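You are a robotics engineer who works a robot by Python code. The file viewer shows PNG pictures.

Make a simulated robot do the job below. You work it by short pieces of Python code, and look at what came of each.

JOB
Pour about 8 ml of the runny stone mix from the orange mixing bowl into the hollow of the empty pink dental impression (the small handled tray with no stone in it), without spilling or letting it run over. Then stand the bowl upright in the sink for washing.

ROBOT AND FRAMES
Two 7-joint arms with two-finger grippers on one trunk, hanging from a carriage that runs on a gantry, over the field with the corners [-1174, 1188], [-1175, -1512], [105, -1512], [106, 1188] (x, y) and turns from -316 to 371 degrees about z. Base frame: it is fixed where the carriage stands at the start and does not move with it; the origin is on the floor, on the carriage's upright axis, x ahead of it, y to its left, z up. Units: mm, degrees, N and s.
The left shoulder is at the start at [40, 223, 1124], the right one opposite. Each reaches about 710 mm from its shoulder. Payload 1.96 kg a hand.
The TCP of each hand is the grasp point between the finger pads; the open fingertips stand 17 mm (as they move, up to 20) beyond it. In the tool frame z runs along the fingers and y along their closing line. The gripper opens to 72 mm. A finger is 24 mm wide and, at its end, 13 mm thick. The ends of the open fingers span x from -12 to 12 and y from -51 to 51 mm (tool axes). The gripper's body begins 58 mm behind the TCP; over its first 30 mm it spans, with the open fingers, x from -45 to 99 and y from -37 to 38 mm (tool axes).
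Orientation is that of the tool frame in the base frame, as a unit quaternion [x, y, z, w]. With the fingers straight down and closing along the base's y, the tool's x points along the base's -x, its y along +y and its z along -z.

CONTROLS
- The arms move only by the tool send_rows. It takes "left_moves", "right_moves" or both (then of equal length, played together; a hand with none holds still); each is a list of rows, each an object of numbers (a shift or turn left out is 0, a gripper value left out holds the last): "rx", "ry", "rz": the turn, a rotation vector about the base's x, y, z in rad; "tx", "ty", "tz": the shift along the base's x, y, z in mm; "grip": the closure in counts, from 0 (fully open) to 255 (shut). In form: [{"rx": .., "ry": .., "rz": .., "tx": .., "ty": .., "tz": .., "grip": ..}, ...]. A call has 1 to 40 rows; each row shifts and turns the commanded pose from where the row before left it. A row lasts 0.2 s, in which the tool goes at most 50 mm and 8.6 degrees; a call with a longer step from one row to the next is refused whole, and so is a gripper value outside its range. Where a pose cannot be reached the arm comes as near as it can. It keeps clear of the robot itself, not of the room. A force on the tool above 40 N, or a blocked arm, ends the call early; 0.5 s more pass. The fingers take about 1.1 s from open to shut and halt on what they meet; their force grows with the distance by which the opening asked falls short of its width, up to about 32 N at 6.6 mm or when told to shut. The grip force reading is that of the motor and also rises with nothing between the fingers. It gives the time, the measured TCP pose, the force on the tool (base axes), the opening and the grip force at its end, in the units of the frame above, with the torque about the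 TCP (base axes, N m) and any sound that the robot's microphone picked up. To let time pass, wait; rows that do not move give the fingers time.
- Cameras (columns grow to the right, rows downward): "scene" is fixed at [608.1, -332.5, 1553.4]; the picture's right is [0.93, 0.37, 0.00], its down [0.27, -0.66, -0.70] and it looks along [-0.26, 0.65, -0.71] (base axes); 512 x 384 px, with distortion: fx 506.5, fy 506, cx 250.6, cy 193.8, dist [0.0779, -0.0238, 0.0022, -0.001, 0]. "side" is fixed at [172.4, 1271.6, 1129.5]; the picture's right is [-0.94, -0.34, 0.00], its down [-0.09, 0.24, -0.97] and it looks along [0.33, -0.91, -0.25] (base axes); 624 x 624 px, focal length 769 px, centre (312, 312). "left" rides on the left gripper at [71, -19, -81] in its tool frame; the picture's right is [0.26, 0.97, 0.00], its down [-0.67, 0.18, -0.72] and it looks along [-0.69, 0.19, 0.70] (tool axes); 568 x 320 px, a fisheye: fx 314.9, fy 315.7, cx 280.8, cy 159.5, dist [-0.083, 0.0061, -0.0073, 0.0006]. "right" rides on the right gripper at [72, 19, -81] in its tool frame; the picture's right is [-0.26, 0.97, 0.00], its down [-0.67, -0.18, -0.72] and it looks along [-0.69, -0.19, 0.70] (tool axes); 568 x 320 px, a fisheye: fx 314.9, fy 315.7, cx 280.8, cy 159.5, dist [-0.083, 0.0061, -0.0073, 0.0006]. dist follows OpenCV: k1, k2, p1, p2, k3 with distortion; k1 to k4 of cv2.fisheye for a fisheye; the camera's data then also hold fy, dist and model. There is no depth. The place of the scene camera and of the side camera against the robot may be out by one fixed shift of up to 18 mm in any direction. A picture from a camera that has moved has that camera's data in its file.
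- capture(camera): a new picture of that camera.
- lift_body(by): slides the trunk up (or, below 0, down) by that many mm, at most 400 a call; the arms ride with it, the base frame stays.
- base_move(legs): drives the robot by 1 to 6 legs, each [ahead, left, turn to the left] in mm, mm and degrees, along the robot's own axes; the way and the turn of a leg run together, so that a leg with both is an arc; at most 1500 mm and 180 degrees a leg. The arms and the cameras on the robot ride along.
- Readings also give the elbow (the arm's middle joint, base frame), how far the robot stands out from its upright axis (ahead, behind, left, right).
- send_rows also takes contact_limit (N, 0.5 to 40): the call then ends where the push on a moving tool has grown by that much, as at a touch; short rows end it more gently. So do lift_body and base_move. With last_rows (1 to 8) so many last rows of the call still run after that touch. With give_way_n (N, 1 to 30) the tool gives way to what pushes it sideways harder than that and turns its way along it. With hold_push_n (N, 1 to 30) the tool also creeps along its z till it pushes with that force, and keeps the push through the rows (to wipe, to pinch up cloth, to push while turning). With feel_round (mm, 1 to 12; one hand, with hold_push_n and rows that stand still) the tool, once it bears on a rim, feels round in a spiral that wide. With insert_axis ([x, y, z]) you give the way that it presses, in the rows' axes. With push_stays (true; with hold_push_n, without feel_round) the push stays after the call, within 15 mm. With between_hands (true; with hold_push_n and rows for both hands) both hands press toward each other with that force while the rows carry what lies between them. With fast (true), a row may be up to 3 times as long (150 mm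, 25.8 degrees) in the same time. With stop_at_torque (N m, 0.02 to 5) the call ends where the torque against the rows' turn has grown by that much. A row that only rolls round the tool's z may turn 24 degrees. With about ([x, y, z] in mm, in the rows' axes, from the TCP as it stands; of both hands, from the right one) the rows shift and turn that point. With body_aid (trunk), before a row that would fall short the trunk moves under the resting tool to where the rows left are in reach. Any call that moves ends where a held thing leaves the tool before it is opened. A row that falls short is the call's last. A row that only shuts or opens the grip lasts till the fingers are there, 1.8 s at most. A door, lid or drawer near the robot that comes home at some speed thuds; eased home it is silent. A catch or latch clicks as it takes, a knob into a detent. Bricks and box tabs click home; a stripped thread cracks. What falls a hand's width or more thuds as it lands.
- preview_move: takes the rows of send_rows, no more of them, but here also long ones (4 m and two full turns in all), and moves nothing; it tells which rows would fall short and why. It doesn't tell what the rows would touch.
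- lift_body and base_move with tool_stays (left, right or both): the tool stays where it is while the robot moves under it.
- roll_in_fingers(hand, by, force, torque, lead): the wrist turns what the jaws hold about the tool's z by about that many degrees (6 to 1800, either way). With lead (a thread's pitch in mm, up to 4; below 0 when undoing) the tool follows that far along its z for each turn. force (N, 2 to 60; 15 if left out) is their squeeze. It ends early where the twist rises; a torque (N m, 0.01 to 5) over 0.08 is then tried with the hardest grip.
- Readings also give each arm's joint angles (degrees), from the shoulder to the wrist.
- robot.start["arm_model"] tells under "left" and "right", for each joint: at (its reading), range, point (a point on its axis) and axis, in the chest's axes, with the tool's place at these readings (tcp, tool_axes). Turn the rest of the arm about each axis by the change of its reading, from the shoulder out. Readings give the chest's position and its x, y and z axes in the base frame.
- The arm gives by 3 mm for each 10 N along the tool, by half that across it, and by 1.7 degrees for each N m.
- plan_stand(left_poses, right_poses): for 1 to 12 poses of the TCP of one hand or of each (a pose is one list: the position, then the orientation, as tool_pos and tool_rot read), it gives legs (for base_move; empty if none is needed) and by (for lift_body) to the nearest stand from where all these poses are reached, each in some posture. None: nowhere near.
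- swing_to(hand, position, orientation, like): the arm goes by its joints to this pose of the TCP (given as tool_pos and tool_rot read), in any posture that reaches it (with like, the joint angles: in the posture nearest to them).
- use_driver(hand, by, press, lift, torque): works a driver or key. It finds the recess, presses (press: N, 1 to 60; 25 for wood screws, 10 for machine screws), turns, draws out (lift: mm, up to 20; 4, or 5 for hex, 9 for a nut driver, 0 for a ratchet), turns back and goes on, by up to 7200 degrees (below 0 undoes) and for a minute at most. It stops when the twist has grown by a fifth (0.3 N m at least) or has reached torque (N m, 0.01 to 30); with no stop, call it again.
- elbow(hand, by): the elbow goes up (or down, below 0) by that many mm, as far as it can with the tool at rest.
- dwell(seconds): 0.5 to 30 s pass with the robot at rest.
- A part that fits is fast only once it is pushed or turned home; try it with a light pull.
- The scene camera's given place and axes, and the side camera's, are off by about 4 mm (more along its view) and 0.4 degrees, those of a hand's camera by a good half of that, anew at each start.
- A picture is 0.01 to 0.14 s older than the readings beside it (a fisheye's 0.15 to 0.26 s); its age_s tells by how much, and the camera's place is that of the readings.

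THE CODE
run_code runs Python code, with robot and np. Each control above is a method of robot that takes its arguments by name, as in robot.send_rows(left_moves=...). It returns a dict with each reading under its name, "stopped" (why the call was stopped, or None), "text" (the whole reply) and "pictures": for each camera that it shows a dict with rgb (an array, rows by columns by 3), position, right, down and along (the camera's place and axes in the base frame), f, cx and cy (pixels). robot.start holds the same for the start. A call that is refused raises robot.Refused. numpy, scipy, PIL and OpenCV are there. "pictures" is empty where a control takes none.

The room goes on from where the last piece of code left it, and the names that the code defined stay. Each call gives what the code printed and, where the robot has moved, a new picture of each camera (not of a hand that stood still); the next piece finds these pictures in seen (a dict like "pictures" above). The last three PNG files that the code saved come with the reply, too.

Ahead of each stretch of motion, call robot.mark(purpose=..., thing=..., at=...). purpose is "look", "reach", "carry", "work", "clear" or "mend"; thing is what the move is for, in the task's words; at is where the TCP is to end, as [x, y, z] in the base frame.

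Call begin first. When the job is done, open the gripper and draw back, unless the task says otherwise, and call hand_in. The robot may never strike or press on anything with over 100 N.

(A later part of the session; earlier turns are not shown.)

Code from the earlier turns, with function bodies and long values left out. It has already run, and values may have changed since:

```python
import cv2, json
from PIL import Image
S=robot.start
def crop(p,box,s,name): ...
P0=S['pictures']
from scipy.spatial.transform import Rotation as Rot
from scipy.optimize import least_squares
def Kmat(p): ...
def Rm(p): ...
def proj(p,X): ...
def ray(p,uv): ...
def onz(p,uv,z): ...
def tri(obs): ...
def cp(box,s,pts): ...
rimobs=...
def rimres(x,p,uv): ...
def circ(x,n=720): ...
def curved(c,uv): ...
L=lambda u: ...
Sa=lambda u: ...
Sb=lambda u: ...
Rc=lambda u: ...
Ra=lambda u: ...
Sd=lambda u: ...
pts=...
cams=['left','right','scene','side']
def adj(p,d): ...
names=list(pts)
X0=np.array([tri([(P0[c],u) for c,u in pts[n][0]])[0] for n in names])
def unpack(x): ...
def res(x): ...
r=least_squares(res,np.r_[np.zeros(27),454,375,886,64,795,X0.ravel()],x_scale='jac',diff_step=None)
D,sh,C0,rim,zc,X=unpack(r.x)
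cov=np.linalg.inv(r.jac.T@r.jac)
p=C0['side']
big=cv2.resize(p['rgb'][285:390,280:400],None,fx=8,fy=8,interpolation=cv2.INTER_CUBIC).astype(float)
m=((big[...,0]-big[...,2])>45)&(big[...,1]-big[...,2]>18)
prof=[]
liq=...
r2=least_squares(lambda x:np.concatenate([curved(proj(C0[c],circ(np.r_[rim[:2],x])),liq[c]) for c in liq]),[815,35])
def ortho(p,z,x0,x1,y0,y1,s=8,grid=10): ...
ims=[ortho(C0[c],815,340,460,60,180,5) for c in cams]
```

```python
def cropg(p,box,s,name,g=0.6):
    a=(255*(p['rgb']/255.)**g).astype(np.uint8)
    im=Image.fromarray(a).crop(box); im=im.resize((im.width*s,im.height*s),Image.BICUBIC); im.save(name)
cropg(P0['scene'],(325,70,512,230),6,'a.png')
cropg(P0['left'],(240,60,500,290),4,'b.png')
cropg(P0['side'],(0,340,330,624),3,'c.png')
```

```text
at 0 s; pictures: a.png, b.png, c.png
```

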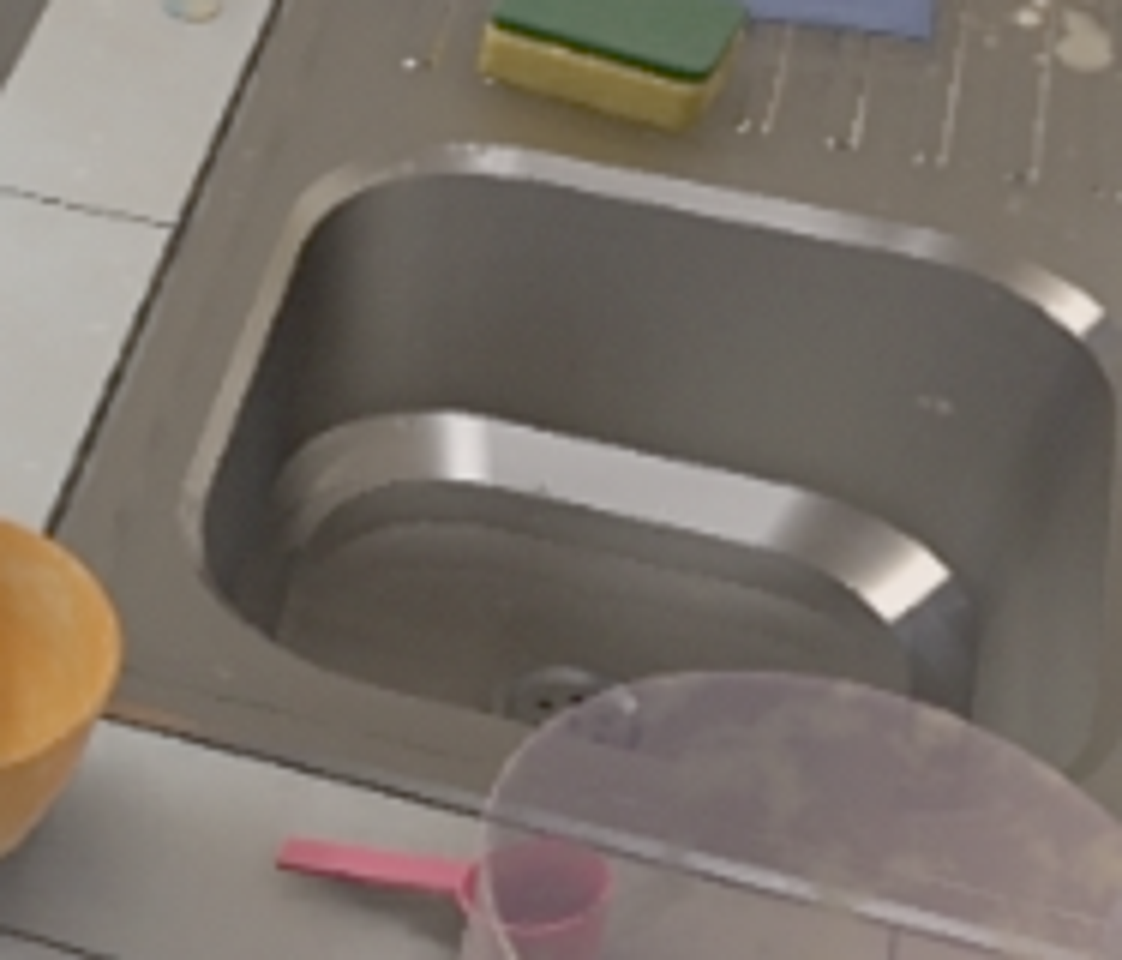

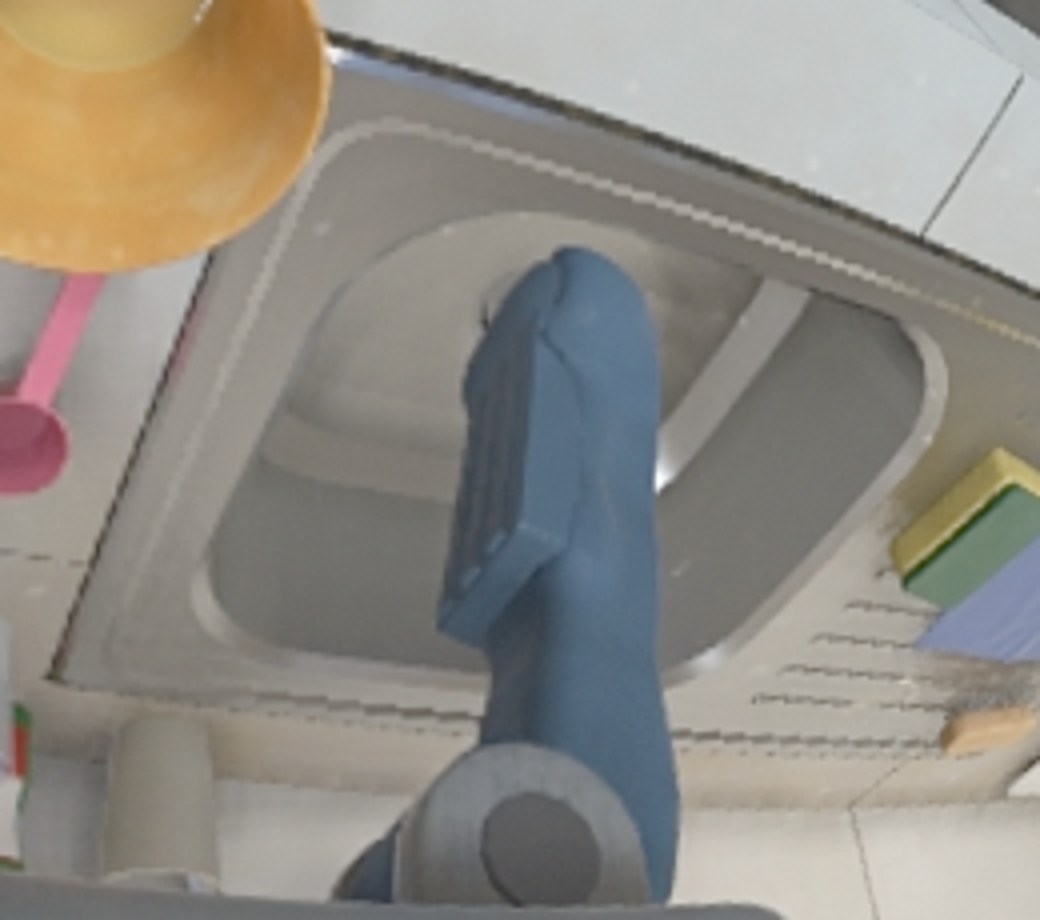

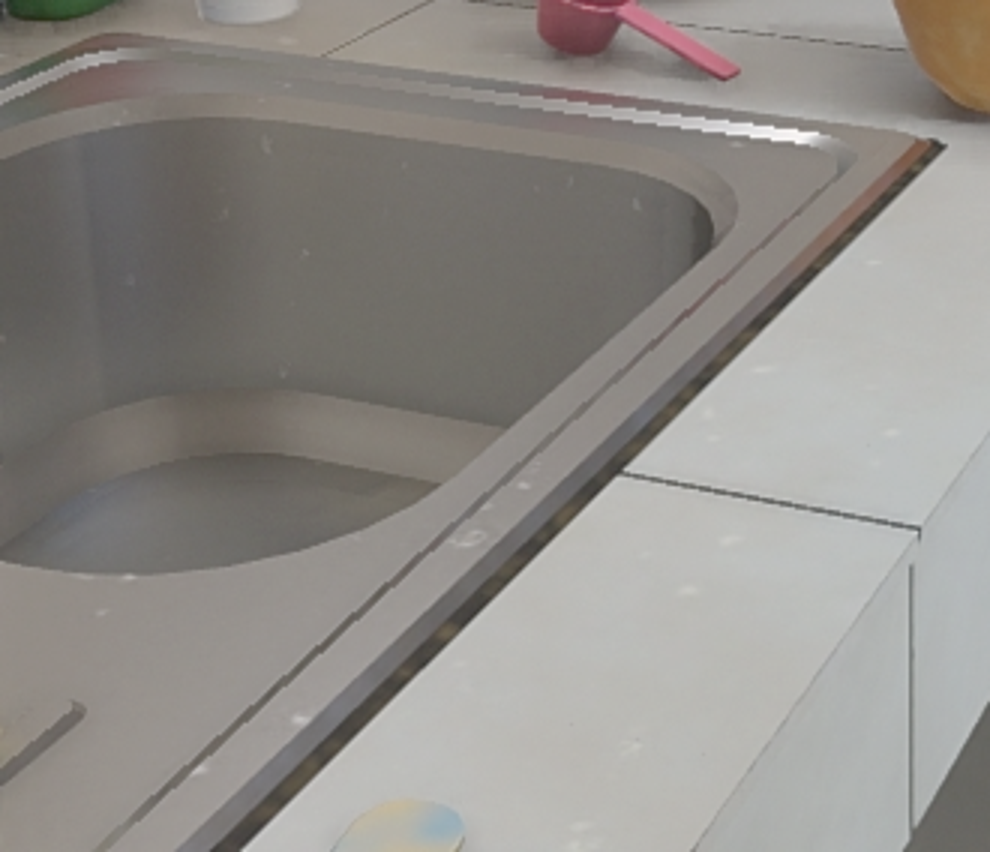

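```python
def rrect(x,n=60):
    cx,cy,z,a,b,r=x; P=[]
    for k,(sx,sy) in enumerate([(1,1),(-1,1),(-1,-1),(1,-1)]):
        t=np.linspace(k*np.pi/2,(k+1)*np.pi/2,n); P.append(np.c_[cx+sx*(a-r)+r*np.cos(t),cy+sy*(b-r)+r*np.sin(t)])
    Q=[]
    for k in range(4):
        Q.append(P[k]); Q.append(np.linspace(P[k][-1],P[(k+1)%4][0],n)[1:-1])
    Q=np.vstack(Q); return np.c_[Q,np.full(len(Q),z)]
top={'scene':cp((325,70),6,[(205,520),(250,370),(305,240),(370,188),(460,172),(700,213),(930,258),(1030,300),(1105,380)]),
'left':cp((240,60),4,[(210,580),(240,630),(330,662),(470,672),(700,655),(800,550),(910,430),(922,370),(235,490)]),
'side':cp((0,340),3,[(10,158),(100,128),(200,116),(400,139),(600,165),(690,195),(712,230)])}
bot={'scene':cp((325,70),6,[(300,555),(360,497),(450,478),(620,510),(770,545),(850,582),(900,640)]),
'left':cp((240,60),4,[(762,285),(720,345),(665,418),(440,456),(350,445),(295,415)]),
'side':cp((0,340),3,[(10,543),(100,485),(170,460),(240,453),(330,463),(430,480)])}
for o,x0 in((top,[650,630,795,160,140,60]),(bot,[650,630,650,130,110,60])):
    r2=least_squares(lambda x:np.concatenate([curved(proj(C0[c],rrect(x)),o[c]) for c in o]),x0); print(r2.x,np.std(r2.fun))
print('drain',onz(C0['scene'],cp((325,70),6,(565,705)),r2.x[2]))
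print('tub',onz(C0['scene'],[(391,285),(433,326),(476,297)],801.5), onz(C0['scene'],[(405,208),(455,181)],990))
# bowl model
pr=np.array(prof)
Hb=rim[2]-zc
hs=np.array([0,1.5,5.4,9.4,13.4,17.4,21.4,29.4,37.4,45.4,53.4,61.4,69.4,77.4,85.5]); ro=np.array([25,27.7,33.5,37.7,41.3,44,46,49.2,52.3,55,57.4,59.4,61,62.5,63.7])
hi=np.array([4,5.4,9.4,13.4,17.4,21.4,29.4,37.4,45.4,53.4,61.4,69.4,77.4,85.5]); ri=np.array([23,28,33.5,37.7,40.8,43,46.4,49.6,52.4,54.9,57,58.7,60.3,61.6])
def vol(theta,head=0,hi=hi,ri=ri):
    h=np.linspace(hi[0],hi[-1],800); r=np.interp(h,hi,ri); t=np.radians(theta)
    lev=hi[-1]*np.cos(t)-ri[-1]*np.sin(t)+head
    u0=np.clip((h*np.cos(t)-lev)/np.sin(t)/r,-1,1)
    return np.trapezoid(r*r*(np.arccos(u0)-u0*np.sqrt(1-u0*u0)),h)/1000
h=np.linspace(4,13.7,100); print('V0',np.trapezoid(np.pi*np.interp(h,hi,ri)**2,h)/1000)
for t in range(50,80,2): print(t,round(vol(t),1),round(vol(t,1),1),round(vol(t,2),1))
```

```text
[667.01 664.52 795.63 155.82 166.34  82.2 ] 0.8131452432448231
[665.9  665.52 657.99 123.96 133.9   67.3 ] 0.7333079742791481
drain [[662.03 669.83 657.99]]
tub [[645.23 243.48 801.5 ]
 [723.07 189.23 801.5 ]
 [783.23 273.71 801.5 ]] [[629.19 247.63 990.  ]
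 [691.92 335.78 990.  ]]
V0 32.07519706900096
50 108.4 116.4 124.7
52 93.4 101.0 108.8
54 79.6 86.7 94.1
56 66.9 73.6 80.6
58 55.3 61.5 68.1
60 44.7 50.6 56.7
62 35.2 40.6 46.3
64 26.7 31.6 36.9
66 19.4 23.8 28.5
68 13.1 17.0 21.2
70 8.1 11.4 15.1
72 4.4 7.0 10.1
74 1.9 3.8 6.3
76 0.6 1.9 3.7
78 0.1 0.8 2.1
at 0 s; pictures: none, as the robot has not moved
```

```python
def T(R,p):
    M=np.eye(4); M[:3,:3]=R; M[:3,3]=p; return M
def Rz(d): return Rot.from_euler('z',d,degrees=True).as_matrix()
def Rx(d): return Rot.from_euler('x',d,degrees=True).as_matrix()
def Ry(d): return Rot.from_euler('y',d,degrees=True).as_matrix()
def toolT(r,h='left'): return T(Rot.from_quat(r[h+'_tool_rot']).as_matrix(),r[h+'_tool_pos'])
def ap(M,X): return np.atleast_2d(X)@M[:3,:3].T+M[:3,3]
Rdown=np.diag([-1.,1,-1])
T0=toolT(S)
def camT(p): return T(Rm(p).T,p['position'])
TC=np.linalg.inv(T0)@camT(P0['left'])
def camat(Tt):
    q=dict(P0['left']); M=Tt@TC; q['position']=M[:3,3]; q['right'],q['down'],q['along']=M[:3,:3].T; return q
TB0=T(np.eye(3),rim[:3])   # bowl frame: origin at rim centre
def graspT(yaw): return T(Rz(yaw)@Rx(11)@Rdown, rim[:3]+Rz(yaw)@[0,-59.2,-15])
def rows_from(Ts,Tstart,grips=None):
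    rows=[];prev=Tstart
    for i,M in enumerate(Ts):
        rv=Rot.from_matrix(M[:3,:3]@prev[:3,:3].T).as_rotvec(); d=M[:3,3]-prev[:3,3]
        row=dict(rx=float(rv[0]),ry=float(rv[1]),rz=float(rv[2]),tx=float(d[0]),ty=float(d[1]),tz=float(d[2]))
        if grips is not None and grips[i] is not None: row['grip']=int(grips[i])
        rows.append(row); prev=M
    return rows
def pourB(th,lip,phi=0,spin=0):
    R=Rz(phi)@Rx(-th)@Rz(spin); l=Rz(-spin)@[0,63,0]
    return T(R,np.array(lip)-R@l)
ims=[]
for yaw in (0,15):
    G=np.linalg.inv(TB0)@graspT(yaw)
    B=pourB(64,[415,114,833],phi=5,spin=0); Tt=B@G; c=camat(Tt)
    im=P0['left']['rgb'].copy()//2
    for X,col in((ap(B,circ([0,0,0,63],100)),(255,255,0)),(circ([414,119,817,33],100),(255,0,255)),([[415,114,833]],(255,0,0)),(ap(B,[[0,45,-60]]),(0,255,0))):
        for u in proj(c,X): cv2.circle(im,tuple(int(v) for v in u),2,col,-1)
    ims.append(im); print(yaw,Tt[:3,3],Tt[:3,2],c['position'])
    print(robot.preview_move(left_moves=rows_from([graspT(yaw),pourB(30,[425,150,880],5)@G,Tt,pourB(72,[415,114,833],5)@G],T0))['text'])
Image.fromarray(np.vstack(ims)).save('a.png')
```

```text
0 [420.84  47.2  936.26] [ 0.07 -0.8  -0.6 ] [ 345.81   95.92 1000.42]
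every row is in reach
15 [436.03  49.42 934.44] [ 0.02 -0.8  -0.6 ] [ 372.69   91.64 1013.98]
every row is in reach
at 0 s; pictures: scene, side, a.png
```

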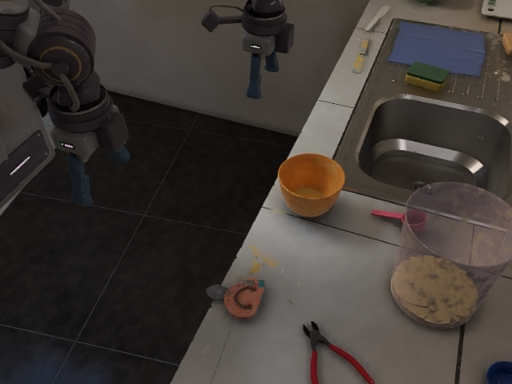

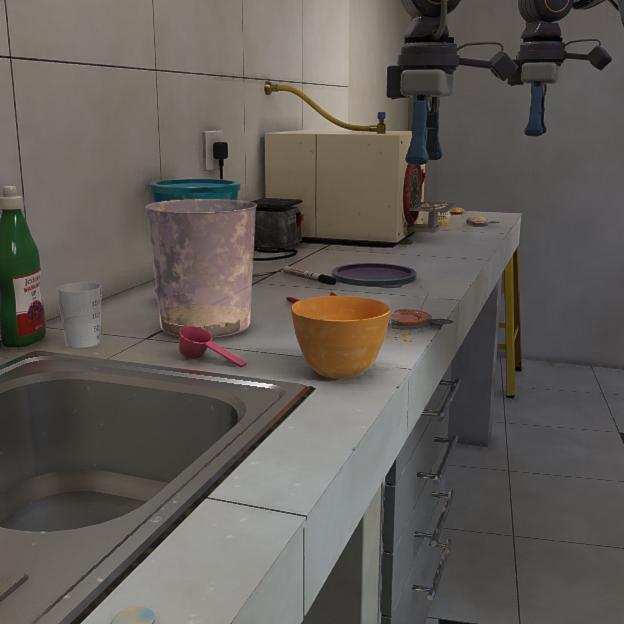

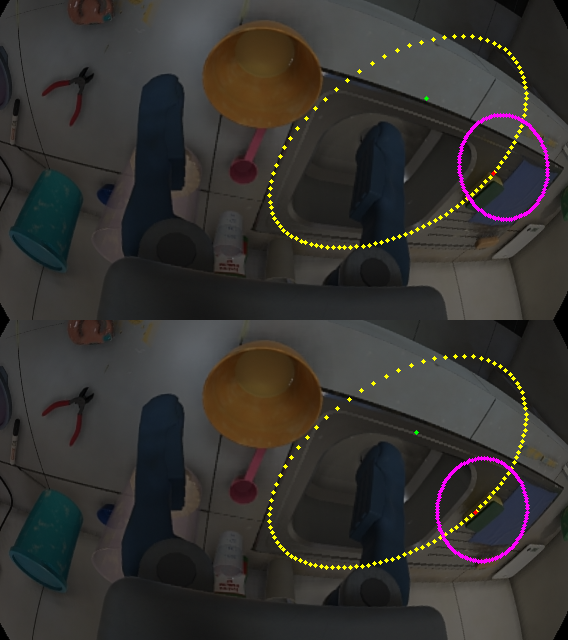

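```python
from scipy.spatial.transform import Slerp
def ease(n): 
    t=np.arange(1,n+1)/n; return (1-np.cos(np.pi*t))/2
def bez(P,s):
    P=[np.array(p,float) for p in P]
    while len(P)>1: P=[a*(1-s)+b*s for a,b in zip(P[:-1],P[1:])]
    return P[0]
def path(A,B,n,via=()):
    sl=Slerp([0,1],Rot.from_matrix([A[:3,:3],B[:3,:3]]))
    return [T(sl(min(s,1)).as_matrix(),bez([A[:3,3],*via,B[:3,3]],s)) for s in ease(n)]
cmd=T0.copy()
def go(Ts,grips=None,**k):
    global cmd,last
    last=robot.send_rows(left_moves=rows_from(Ts,cmd,grips),**k); cmd=Ts[-1].copy()
    if last['stopped']: cmd=toolT(last)
    return last
def show(r): print({k:r[k] for k in('stopped','clock','left_tool_pos','left_tool_rot','left_wrist_force','left_wrist_torque','left_gripper_width','left_gripper_force','left_joint angles','chest position')})
TG=graspT(5)
TH=TG.copy(); TH[:3,3]-=55*TG[:3,2]
robot.mark(purpose='reach',thing='orange mixing bowl',at=[float(v) for v in TG[:3,3]])
r=go(path(cmd,TH,11,via=[TH[:3,3]-70*TG[:3,2]]),grips=np.linspace(12,125,11))
print(r['text']); print(cmd[:3,3],Rot.from_matrix(cmd[:3,:3]).as_quat().round(4).tolist())
```

```text
clock: 2.6
left_tool_pos: [458.7, 305.3, 927.5]
left_tool_rot: [-0.044, 0.995, 0.095, -0.007]
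left_wrist_force: [-0.1, 0.6, -0.3]
left_wrist_torque: [-0.01, 0.0, -0.01]
left_gripper_width: 36.7
left_gripper_force: 0.1
left_joint angles: [130.5, -0.1, -8.1, 86.7, 6.5, -44.0, -4.8]
left_elbow: [255.6, 225.0, 1273.8]
right_tool_pos: [250.3, 48.0, 1109.2]
right_tool_rot: [0.001, 1.0, 0.0, 0.001]
right_wrist_force: [0.1, -0.5, 0.0]
right_wrist_torque: [0.04, 0.03, -0.01]
right_gripper_width: 71.8
right_gripper_force: 0.0
right_joint angles: [159.3, -4.7, 70.1, 99.9, 41.1, -62.3, 31.3]
right_elbow: [138.9, -173.1, 1363.9]
left joints allow a turn about the tool's z of: [220.0, -220.0]
trunk travel left (down, up): [-447.0, 393.0]
robot x, y, heading: [-1.0, -0.6, -0.1]
stands out: [507.0, 94.0, 341.0, 278.0]
chest position: [-1.0, -0.1, 1123.8]
chest axes: [[1.0, 0.0, 0.0], [0.0, 1.0, 0.0], [0.0, 0.0, 1.0]]
[458.43 304.99 926.05] [-0.0434, 0.9944, 0.0958, -0.0042]
at 3 s; pictures: scene, left, side
```

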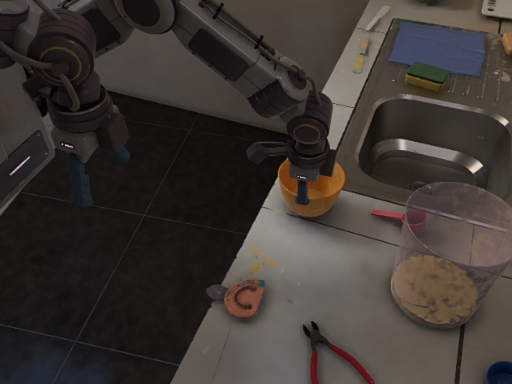

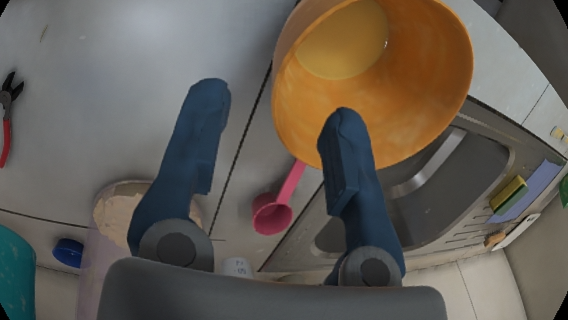

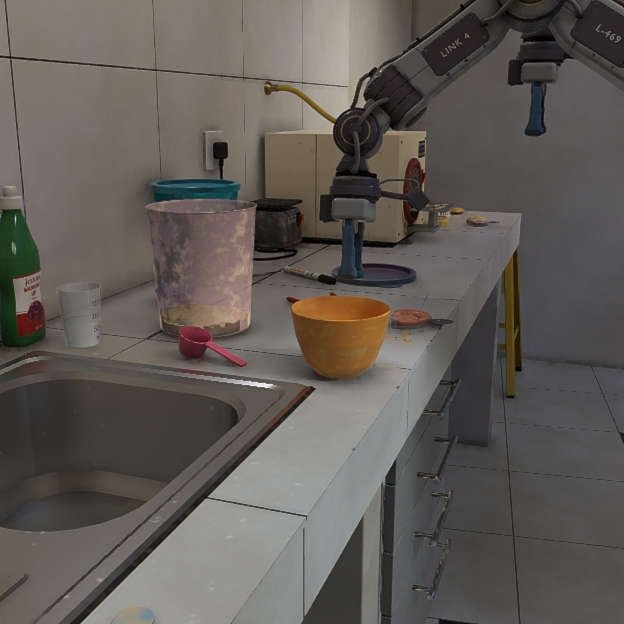

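```python
def avgcap(c,n=4):
    rs=[robot.capture(camera=c) for i in range(n)]
    p=dict(rs[-1]['pictures'][c]); p['rgb']=np.mean([r['pictures'][c]['rgb'] for r in rs],0).round().astype(np.uint8); return p
P1={c:avgcap(c) for c in cams}
print(robot.capture(camera='left')['text'][:300])
def over(p,box,s,name,curves=(),g=1):
    a=(255*(p['rgb']/255.)**g).astype(np.uint8)[box[1]:box[3],box[0]:box[2]]
    im=cv2.resize(a,None,fx=s,fy=s,interpolation=cv2.INTER_CUBIC)
    for X,col in curves:
        for u in proj(p,X):
            cv2.circle(im,tuple(int(round(v)) for v in (u-box[:2]+.5)*s-.5),1,col,-1)
    if name: Image.fromarray(im).save(name)
    return im
over(P1['left'],(255,0,495,185),5,'a.png',[(circ(rim,120),(0,255,255)),(circ([452,374.2,815.3,37.7],60),(0,0,255))])
print(P1['left']['position'],camat(toolT(last))['position'],P1['left']['along']*100,camat(toolT(last))['along']*100)
```

```text
taken
[ 391.8  264.4 1005.2] [ 391.88  265.79 1005.57] [ 65.69  37.56 -65.39] [ 65.69  37.5  -65.41]
at 3 s; pictures: a.png
```

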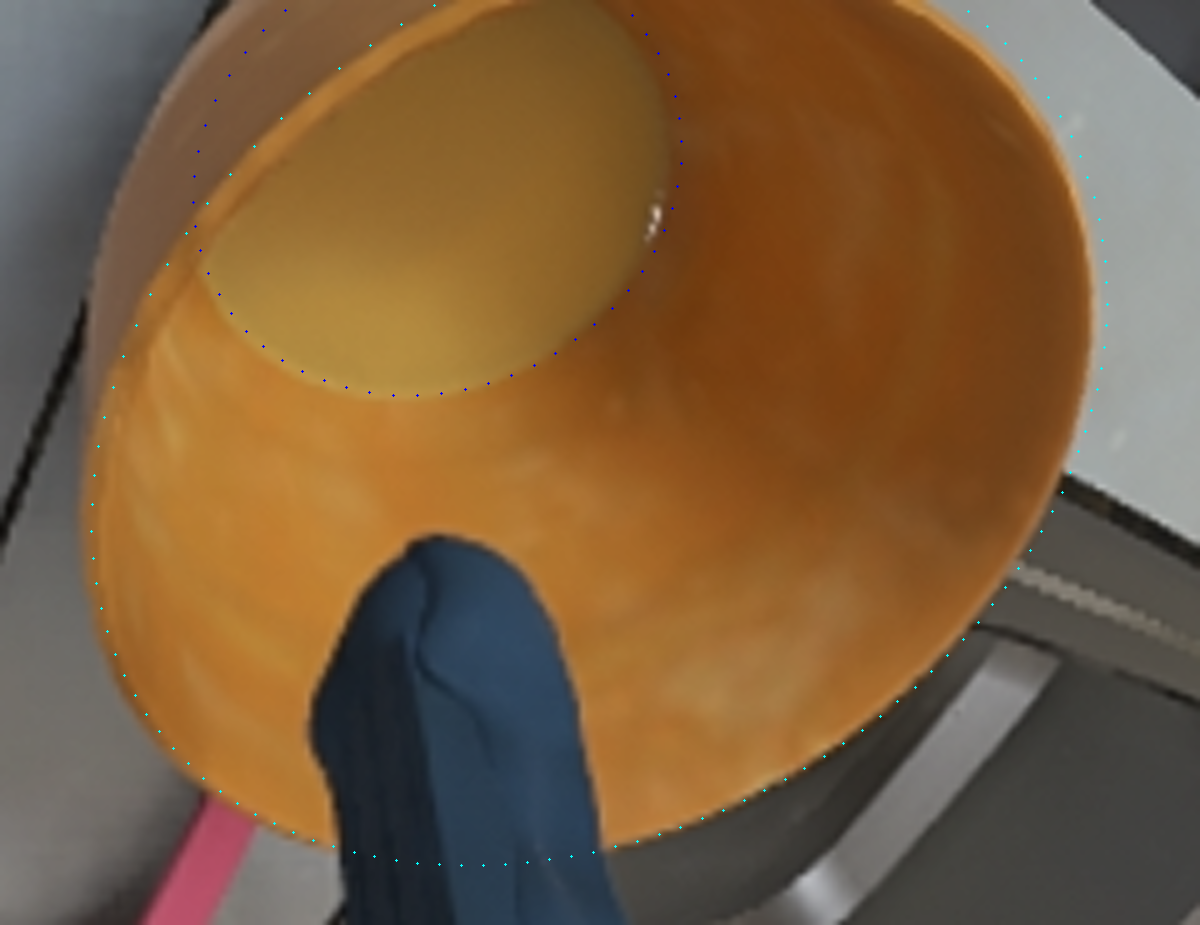

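```python
o1=cp((255,0),5,[(430,0),(310,88),(200,205),(120,345),(85,520),(100,640),(140,722),(210,795),(320,846),(620,845),(780,782),(950,650),(1060,470),(1094,300),(1070,160),(1010,60),(940,3)])
r2=least_squares(lambda x:curved(proj(P1['left'],circ(np.r_[x,63.7])),o1),rim[:3]); print(r2.x,np.std(r2.fun))
TG=graspT(5); TG[:3,3]+=[0,-0.7,-1]
r=go(path(cmd,TG,6),grips=np.linspace(132,175,6)); show(r)
if not r['stopped'] and np.linalg.norm(r['left_wrist_force'])<3:
    r=go([TG],grips=[255]); show(r)
```

```text
[453.41 373.85 886.53] 0.49306072574775117
{'stopped': None, 'clock': 4.6, 'left_tool_pos': [457.0, 314.3, 871.7], 'left_tool_rot': [-0.044, 0.994, 0.096, -0.006], 'left_wrist_force': [-0.5, -0.6, 0.5], 'left_wrist_torque': [-0.01, 0.0, 0.05], 'left_gripper_width': 21.5, 'left_gripper_force': 0.0, 'left_joint angles': [121.8, 1.6, -8.2, 84.3, 6.2, -37.6, -4.5], 'chest position': [-1.0, -0.1, 1123.8]}
{'stopped': None, 'clock': 5.8, 'left_tool_pos': [456.9, 314.6, 871.6], 'left_tool_rot': [-0.045, 0.994, 0.096, -0.005], 'left_wrist_force': [0.3, 0.3, -0.2], 'left_wrist_torque': [0.06, -0.02, 0.05], 'left_gripper_width': 2.9, 'left_gripper_force': 29.1, 'left_joint angles': [121.8, 1.6, -8.2, 84.3, 6.2, -37.6, -4.4], 'chest position': [-1.1, -0.0, 1123.8]}
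at 6 s; pictures: scene, left, side
```

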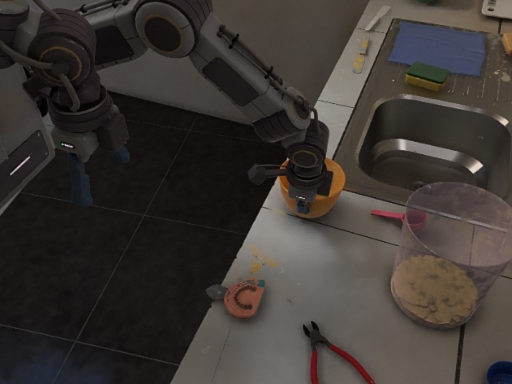

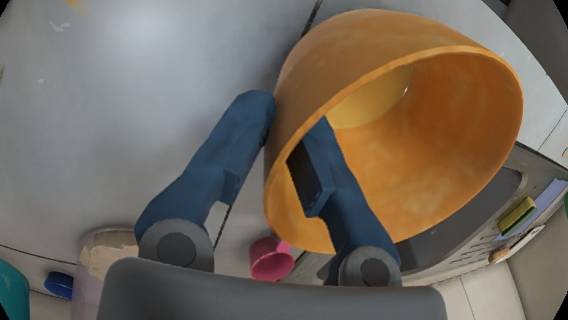

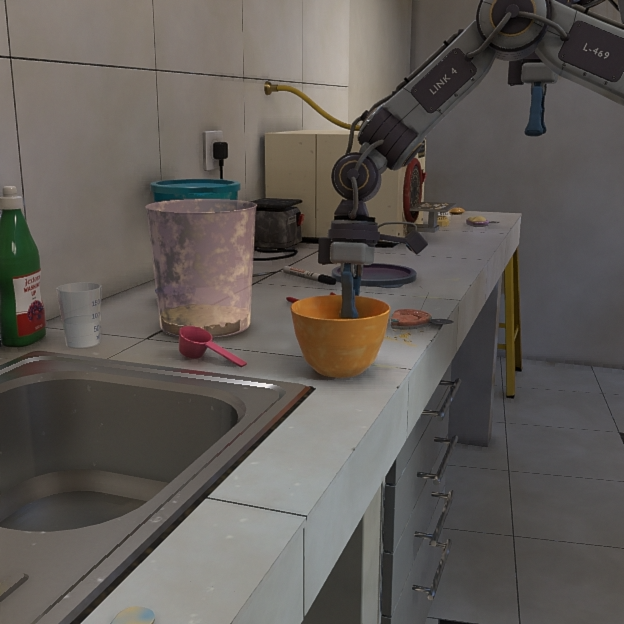

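```python
P2={c:avgcap(c) for c in ('left','side')}; r_grasp=last
over(P2['left'],(255,0,535,265),4,'a.png',[(circ([453.4,373.85,886.5,63.7],120),(0,255,255)),(circ([453.4,373.85,815,37.7],60),(0,0,255))])
G=np.linalg.inv(T(np.eye(3),[453.2,374,886.6]))@toolT(last)
def outer(n=48):
    return np.vstack([circ([0,0,h-85.5,np.interp(h,hs,ro)],n) for h in np.linspace(0,85.5,30)])
OUT=outer()
def clear(B):
    X=ap(B,OUT); m=(np.abs(X[:,0]-414)<36)&(np.abs(X[:,1]-120)<45)
    return round(X[:,2].min()-801.5,1), (round(X[m,2].min()-820,1) if m.any() else None)
T45=pourB(48,[415,114,862],5)@G
A=cmd.copy(); n=26
sl=Slerp([0,1],Rot.from_matrix([A[:3,:3],T45[:3,:3]]))
sm=lambda t:(lambda t:t*t*(3-2*t))(np.clip(t,0,1))
Ts=[T(sl(sm(((i+1)/n-.35)/.65)).as_matrix(),bez([A[:3,3],A[:3,3]+[0,0,95],[425,160,945],T45[:3,3]],s)) for i,s in enumerate(ease(n))]
for M in Ts: print(M[:3,3],clear(M@np.linalg.inv(G)))
print(robot.preview_move(left_moves=rows_from(Ts,cmd))['text'])
```

```text
[457.52 314.74 872.09] (np.float64(0.0), None)
[457.5  314.64 875.12] (np.float64(3.1), None)
[457.42 314.26 879.95] (np.float64(7.9), None)
[457.21 313.25 886.26] (np.float64(14.2), None)
[456.8  311.22 893.65] (np.float64(21.6), None)
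[456.11 307.74 901.66] (np.float64(29.6), None)
[455.07 302.39 909.83] (np.float64(37.8), None)
[453.64 294.81 917.73] (np.float64(45.7), None)
[451.81 284.77 924.98] (np.float64(52.9), None)
[449.61 272.15 931.31] (np.float64(58.7), None)
[447.08 257.   936.52] (np.float64(62.0), None)
[444.34 239.53 940.54] (np.float64(63.1), None)
[441.48 220.07 943.39] (np.float64(62.3), None)
[438.65 199.11 945.19] (np.float64(59.8), None)
[435.96 177.2  946.1 ] (np.float64(56.3), None)
[433.53 154.95 946.33] (np.float64(52.2), np.float64(52.5))
[431.45 132.97 946.08] (np.float64(47.9), np.float64(37.7))
[429.76 111.85 945.56] (np.float64(43.7), np.float64(25.2))
[428.49  92.13 944.94] (np.float64(40.1), np.float64(21.6))
[427.61  74.26 944.34] (np.float64(36.8), np.float64(18.3))
[427.08  58.64 943.83] (np.float64(33.9), np.float64(15.4))
[426.81  45.53 943.44] (np.float64(31.8), np.float64(13.5))
[426.73  35.16 943.18] (np.float64(30.3), np.float64(14.4))
[426.74  27.67 943.03] (np.float64(29.2), np.float64(17.5))
[426.78  23.14 942.95] (np.float64(28.6), np.float64(19.9))
[426.8   21.63 942.92] (np.float64(28.4), np.float64(19.6))
every row is in reach
at 6 s; pictures: scene, side, a.png
```

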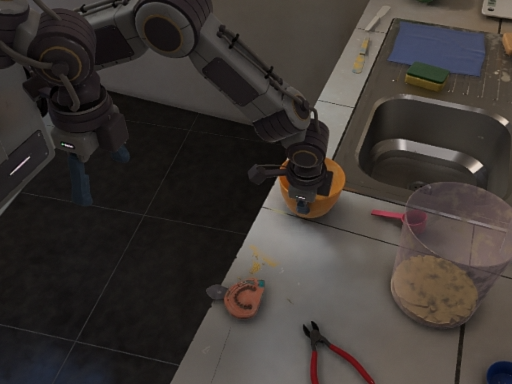

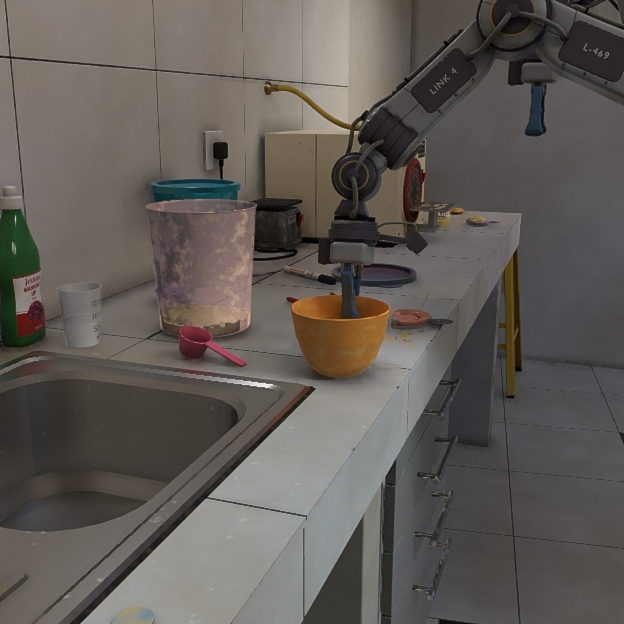

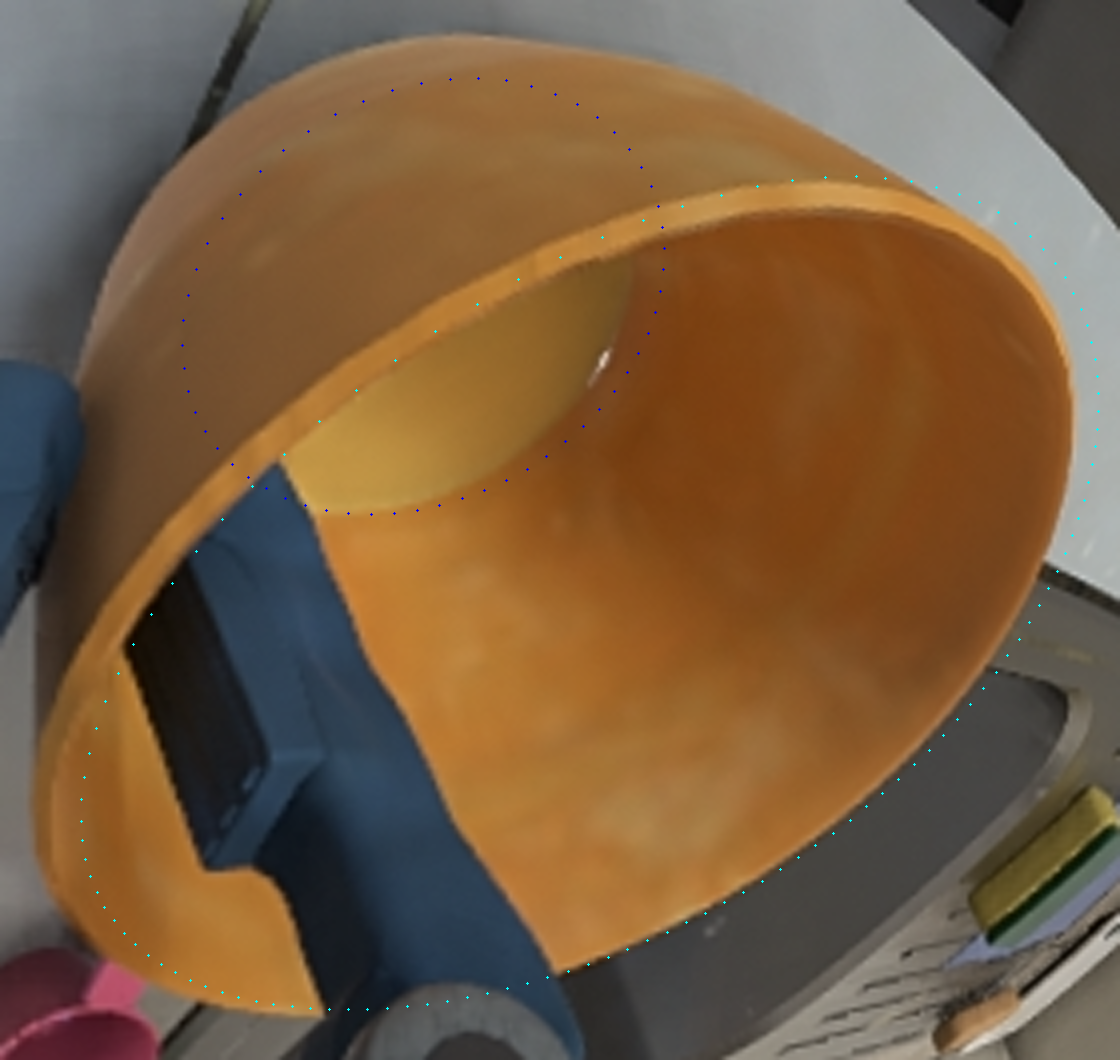

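```python
o_out=cp((255,0),4,[(32,810),(45,720),(85,635),(160,525),(250,440),(340,368),(440,303),(540,250),(650,207),(760,185),(860,183),(940,201),(1000,240),(1050,305),(1074,410),(1060,520),(1000,655),(900,767),(780,863),(660,932),(570,968),(310,1015),(200,1001),(120,966),(55,900)])
o_in=cp((255,0),4,[(52,810),(70,735),(125,643),(190,552),(280,458),(370,382),(470,319),(570,268),(660,235),(760,211),(860,208),(940,226),(1000,262)])
def Bx(x): return T(Rot.from_rotvec(np.radians([x[3],x[4],0])).as_matrix(),x[:3])
f=lambda x:np.r_[curved(proj(P2['left'],ap(Bx(x),circ([0,0,0,63.7]))),o_out),curved(proj(P2['left'],ap(Bx(x),circ([0,0,0,x[5]]))),o_in)]
r2=least_squares(f,[453,372,886,0,0,61]); print(r2.x,np.std(r2.fun)); Bg=Bx(r2.x)
d=np.abs(P2['side']['rgb'].astype(int)-P1['side']['rgb']).clip(0,63).astype(np.uint8)*4
Image.fromarray(np.hstack([over(P1['side'],(285,285,400,390),5,None),over(P2['side'],(285,285,400,390),5,None),cv2.resize(d[285:390,285:400],None,fx=5,fy=5)])).save('b.png')
over(P2['left'],(255,0,535,265),4,'a.png',[(ap(Bg,circ([0,0,0,63.7],120)),(0,255,255))]+[(ap(Bg,circ([0,0,h-85.5,r_],150)),(0,0,255)) for h,r_ in zip(hs[2:-1],ro[2:-1])])
```

```text
[455.57 369.95 886.45  -0.03   0.28  61.23] 0.8180544974929861
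at 6 s; pictures: b.png, a.png
```

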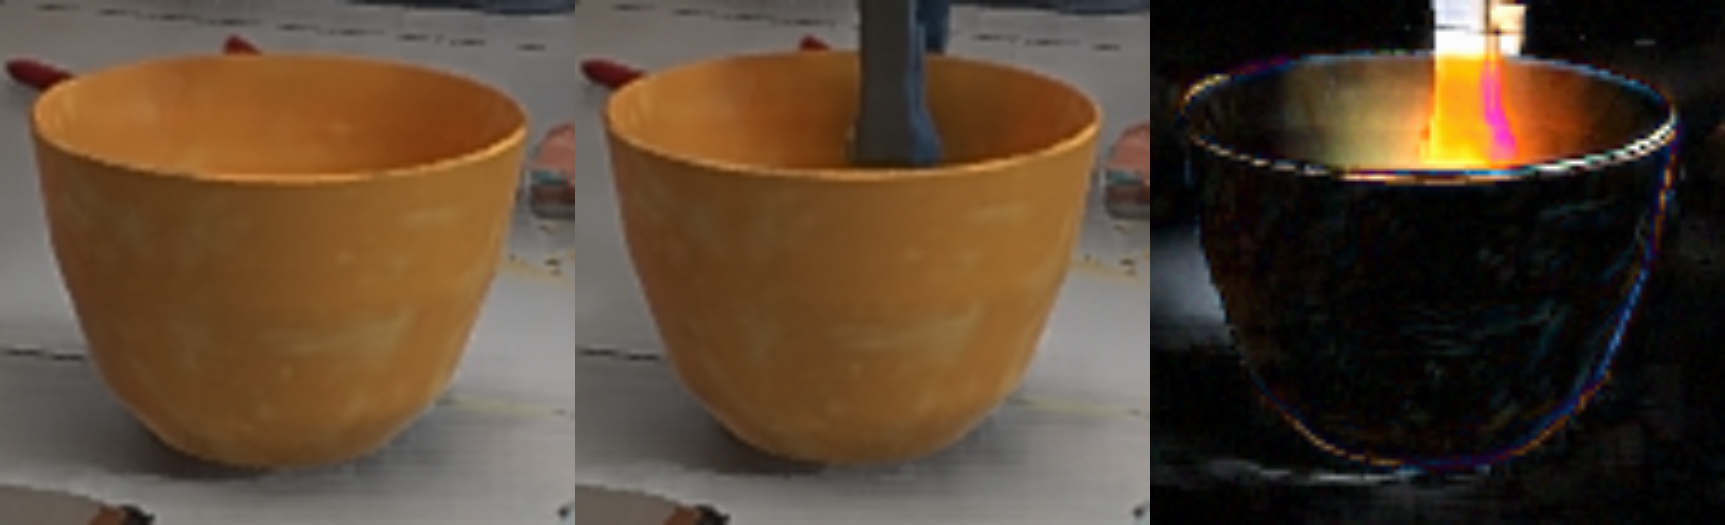

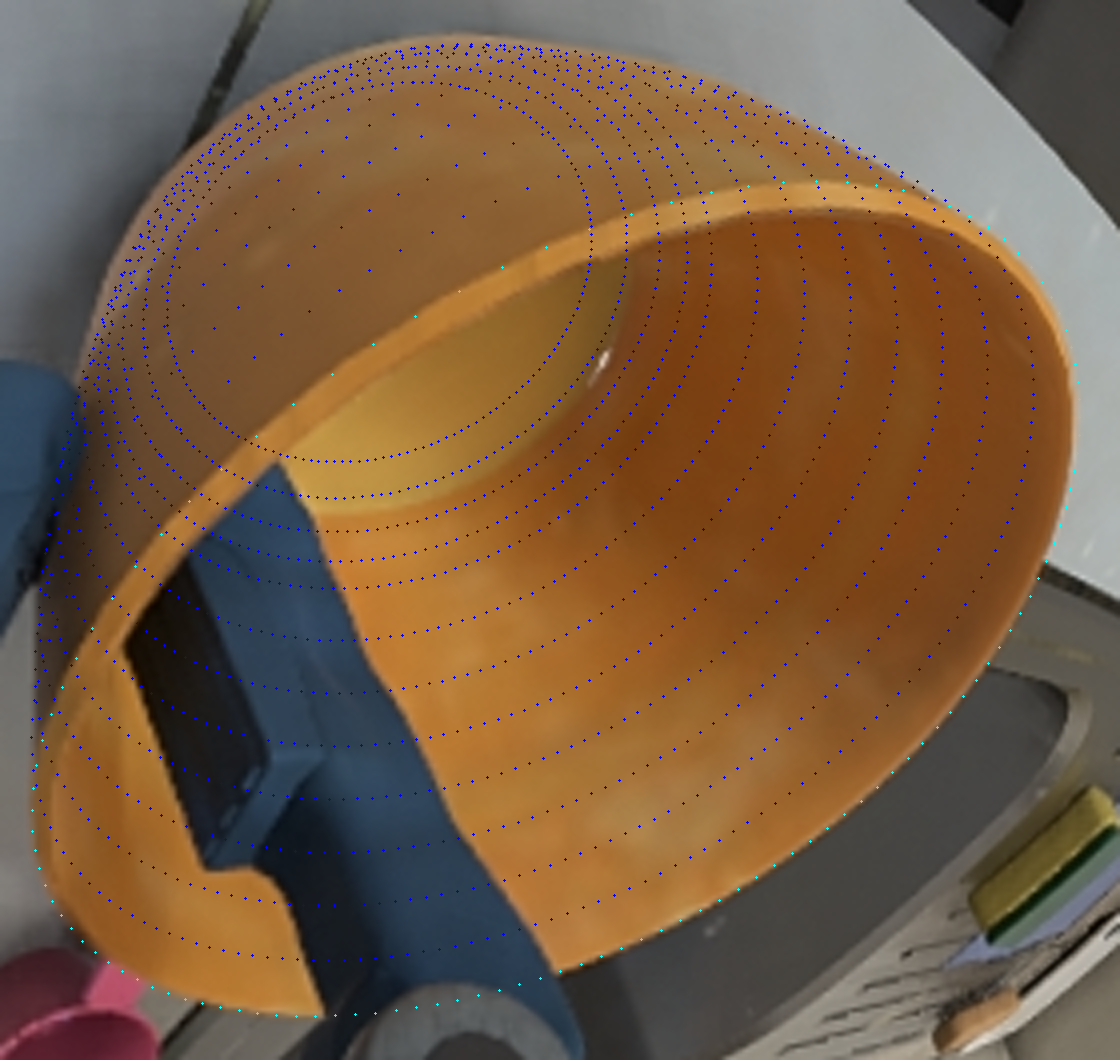

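```python
G=np.linalg.inv(Bg)@toolT(r_grasp); G0=G.copy()
T45=pourB(48,[415,114,863],5)@G
A=cmd.copy(); n=26
sl=Slerp([0,1],Rot.from_matrix([A[:3,:3],T45[:3,:3]]))
Ts=[T(sl(sm(((i+1)/n-.35)/.65)).as_matrix(),bez([A[:3,3],A[:3,3]+[0,0,95],[425,160,952],T45[:3,3]],s)) for i,s in enumerate(ease(n))]
print([clear(M@np.linalg.inv(G))[1] for M in Ts][14:])
robot.mark(purpose='carry',thing='orange mixing bowl',at=[float(v) for v in T45[:3,3]])
r=go(Ts); show(r); print(cmd[:3,3],Rot.from_matrix(cmd[:3,:3]).as_quat().round(4).tolist())
```

```text
[None, np.float64(52.0), np.float64(40.2), np.float64(28.8), np.float64(24.9), np.float64(21.2), np.float64(17.9), np.float64(15.5), np.float64(16.0), np.float64(18.8), np.float64(21.0), np.float64(20.6)]
{'stopped': None, 'clock': 11.6, 'left_tool_pos': [425.3, 24.2, 942.9], 'left_tool_rot': [-0.08, 0.945, -0.317, -0.006], 'left_wrist_force': [0.5, 0.0, -2.4], 'left_wrist_torque': [-0.01, -0.02, -0.03], 'left_gripper_width': 2.9, 'left_gripper_force': 28.7, 'left_joint angles': [127.2, 11.4, 27.2, 97.8, -9.1, -26.4, 21.3], 'chest position': [-1.1, -0.1, 1123.8]}
[424.26  24.23 941.  ] [-0.0816, 0.9448, -0.3172, -0.0069]
at 12 s; pictures: scene, left, side
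```

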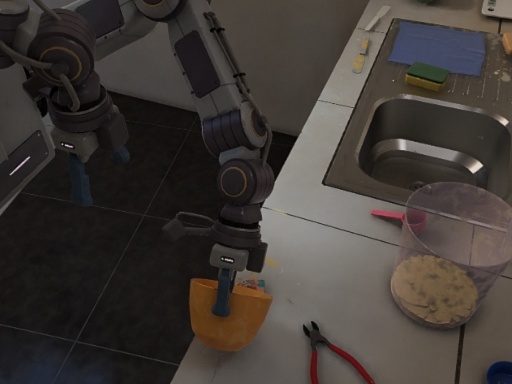

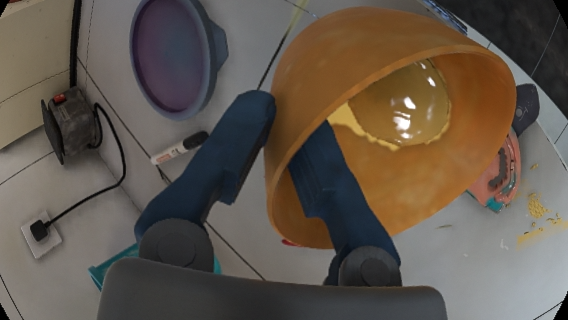

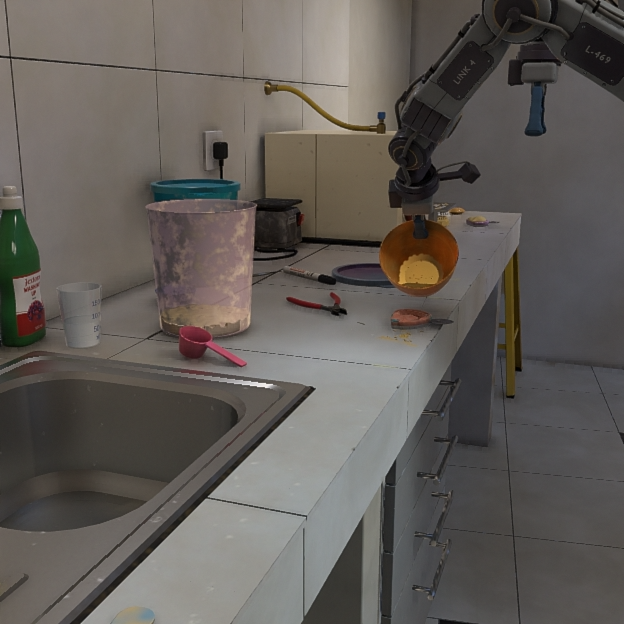

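```python
r_48=last
P3={c:avgcap(c) for c in cams}
B=toolT(last)@np.linalg.inv(G)
over(P3['left'],(255,0,555,265),4,'a.png',[(ap(B,circ([0,0,0,63.7],120)),(0,255,255))])
Dfix={'scene':np.r_[D[2,:3]+sh,D[2,3:]],'side':np.r_[D[3,:3]+sh,D[3,3:]],'right':D[1]}
def fx(P,c): return adj(P[c],Dfix[c]) if c in Dfix else P[c]
over(fx(P3,'side'),(365,205,475,345),7,'b.png',[(ap(B,circ([0,0,0,63.7],120)),(0,255,255))])
over(fx(P3,'right'),(220,0,430,150),5,'c.png',[(ap(B,circ([0,0,0,63.7],120)),(0,255,255))])
```

```text
at 14 s; pictures: a.png, b.png, c.png
```

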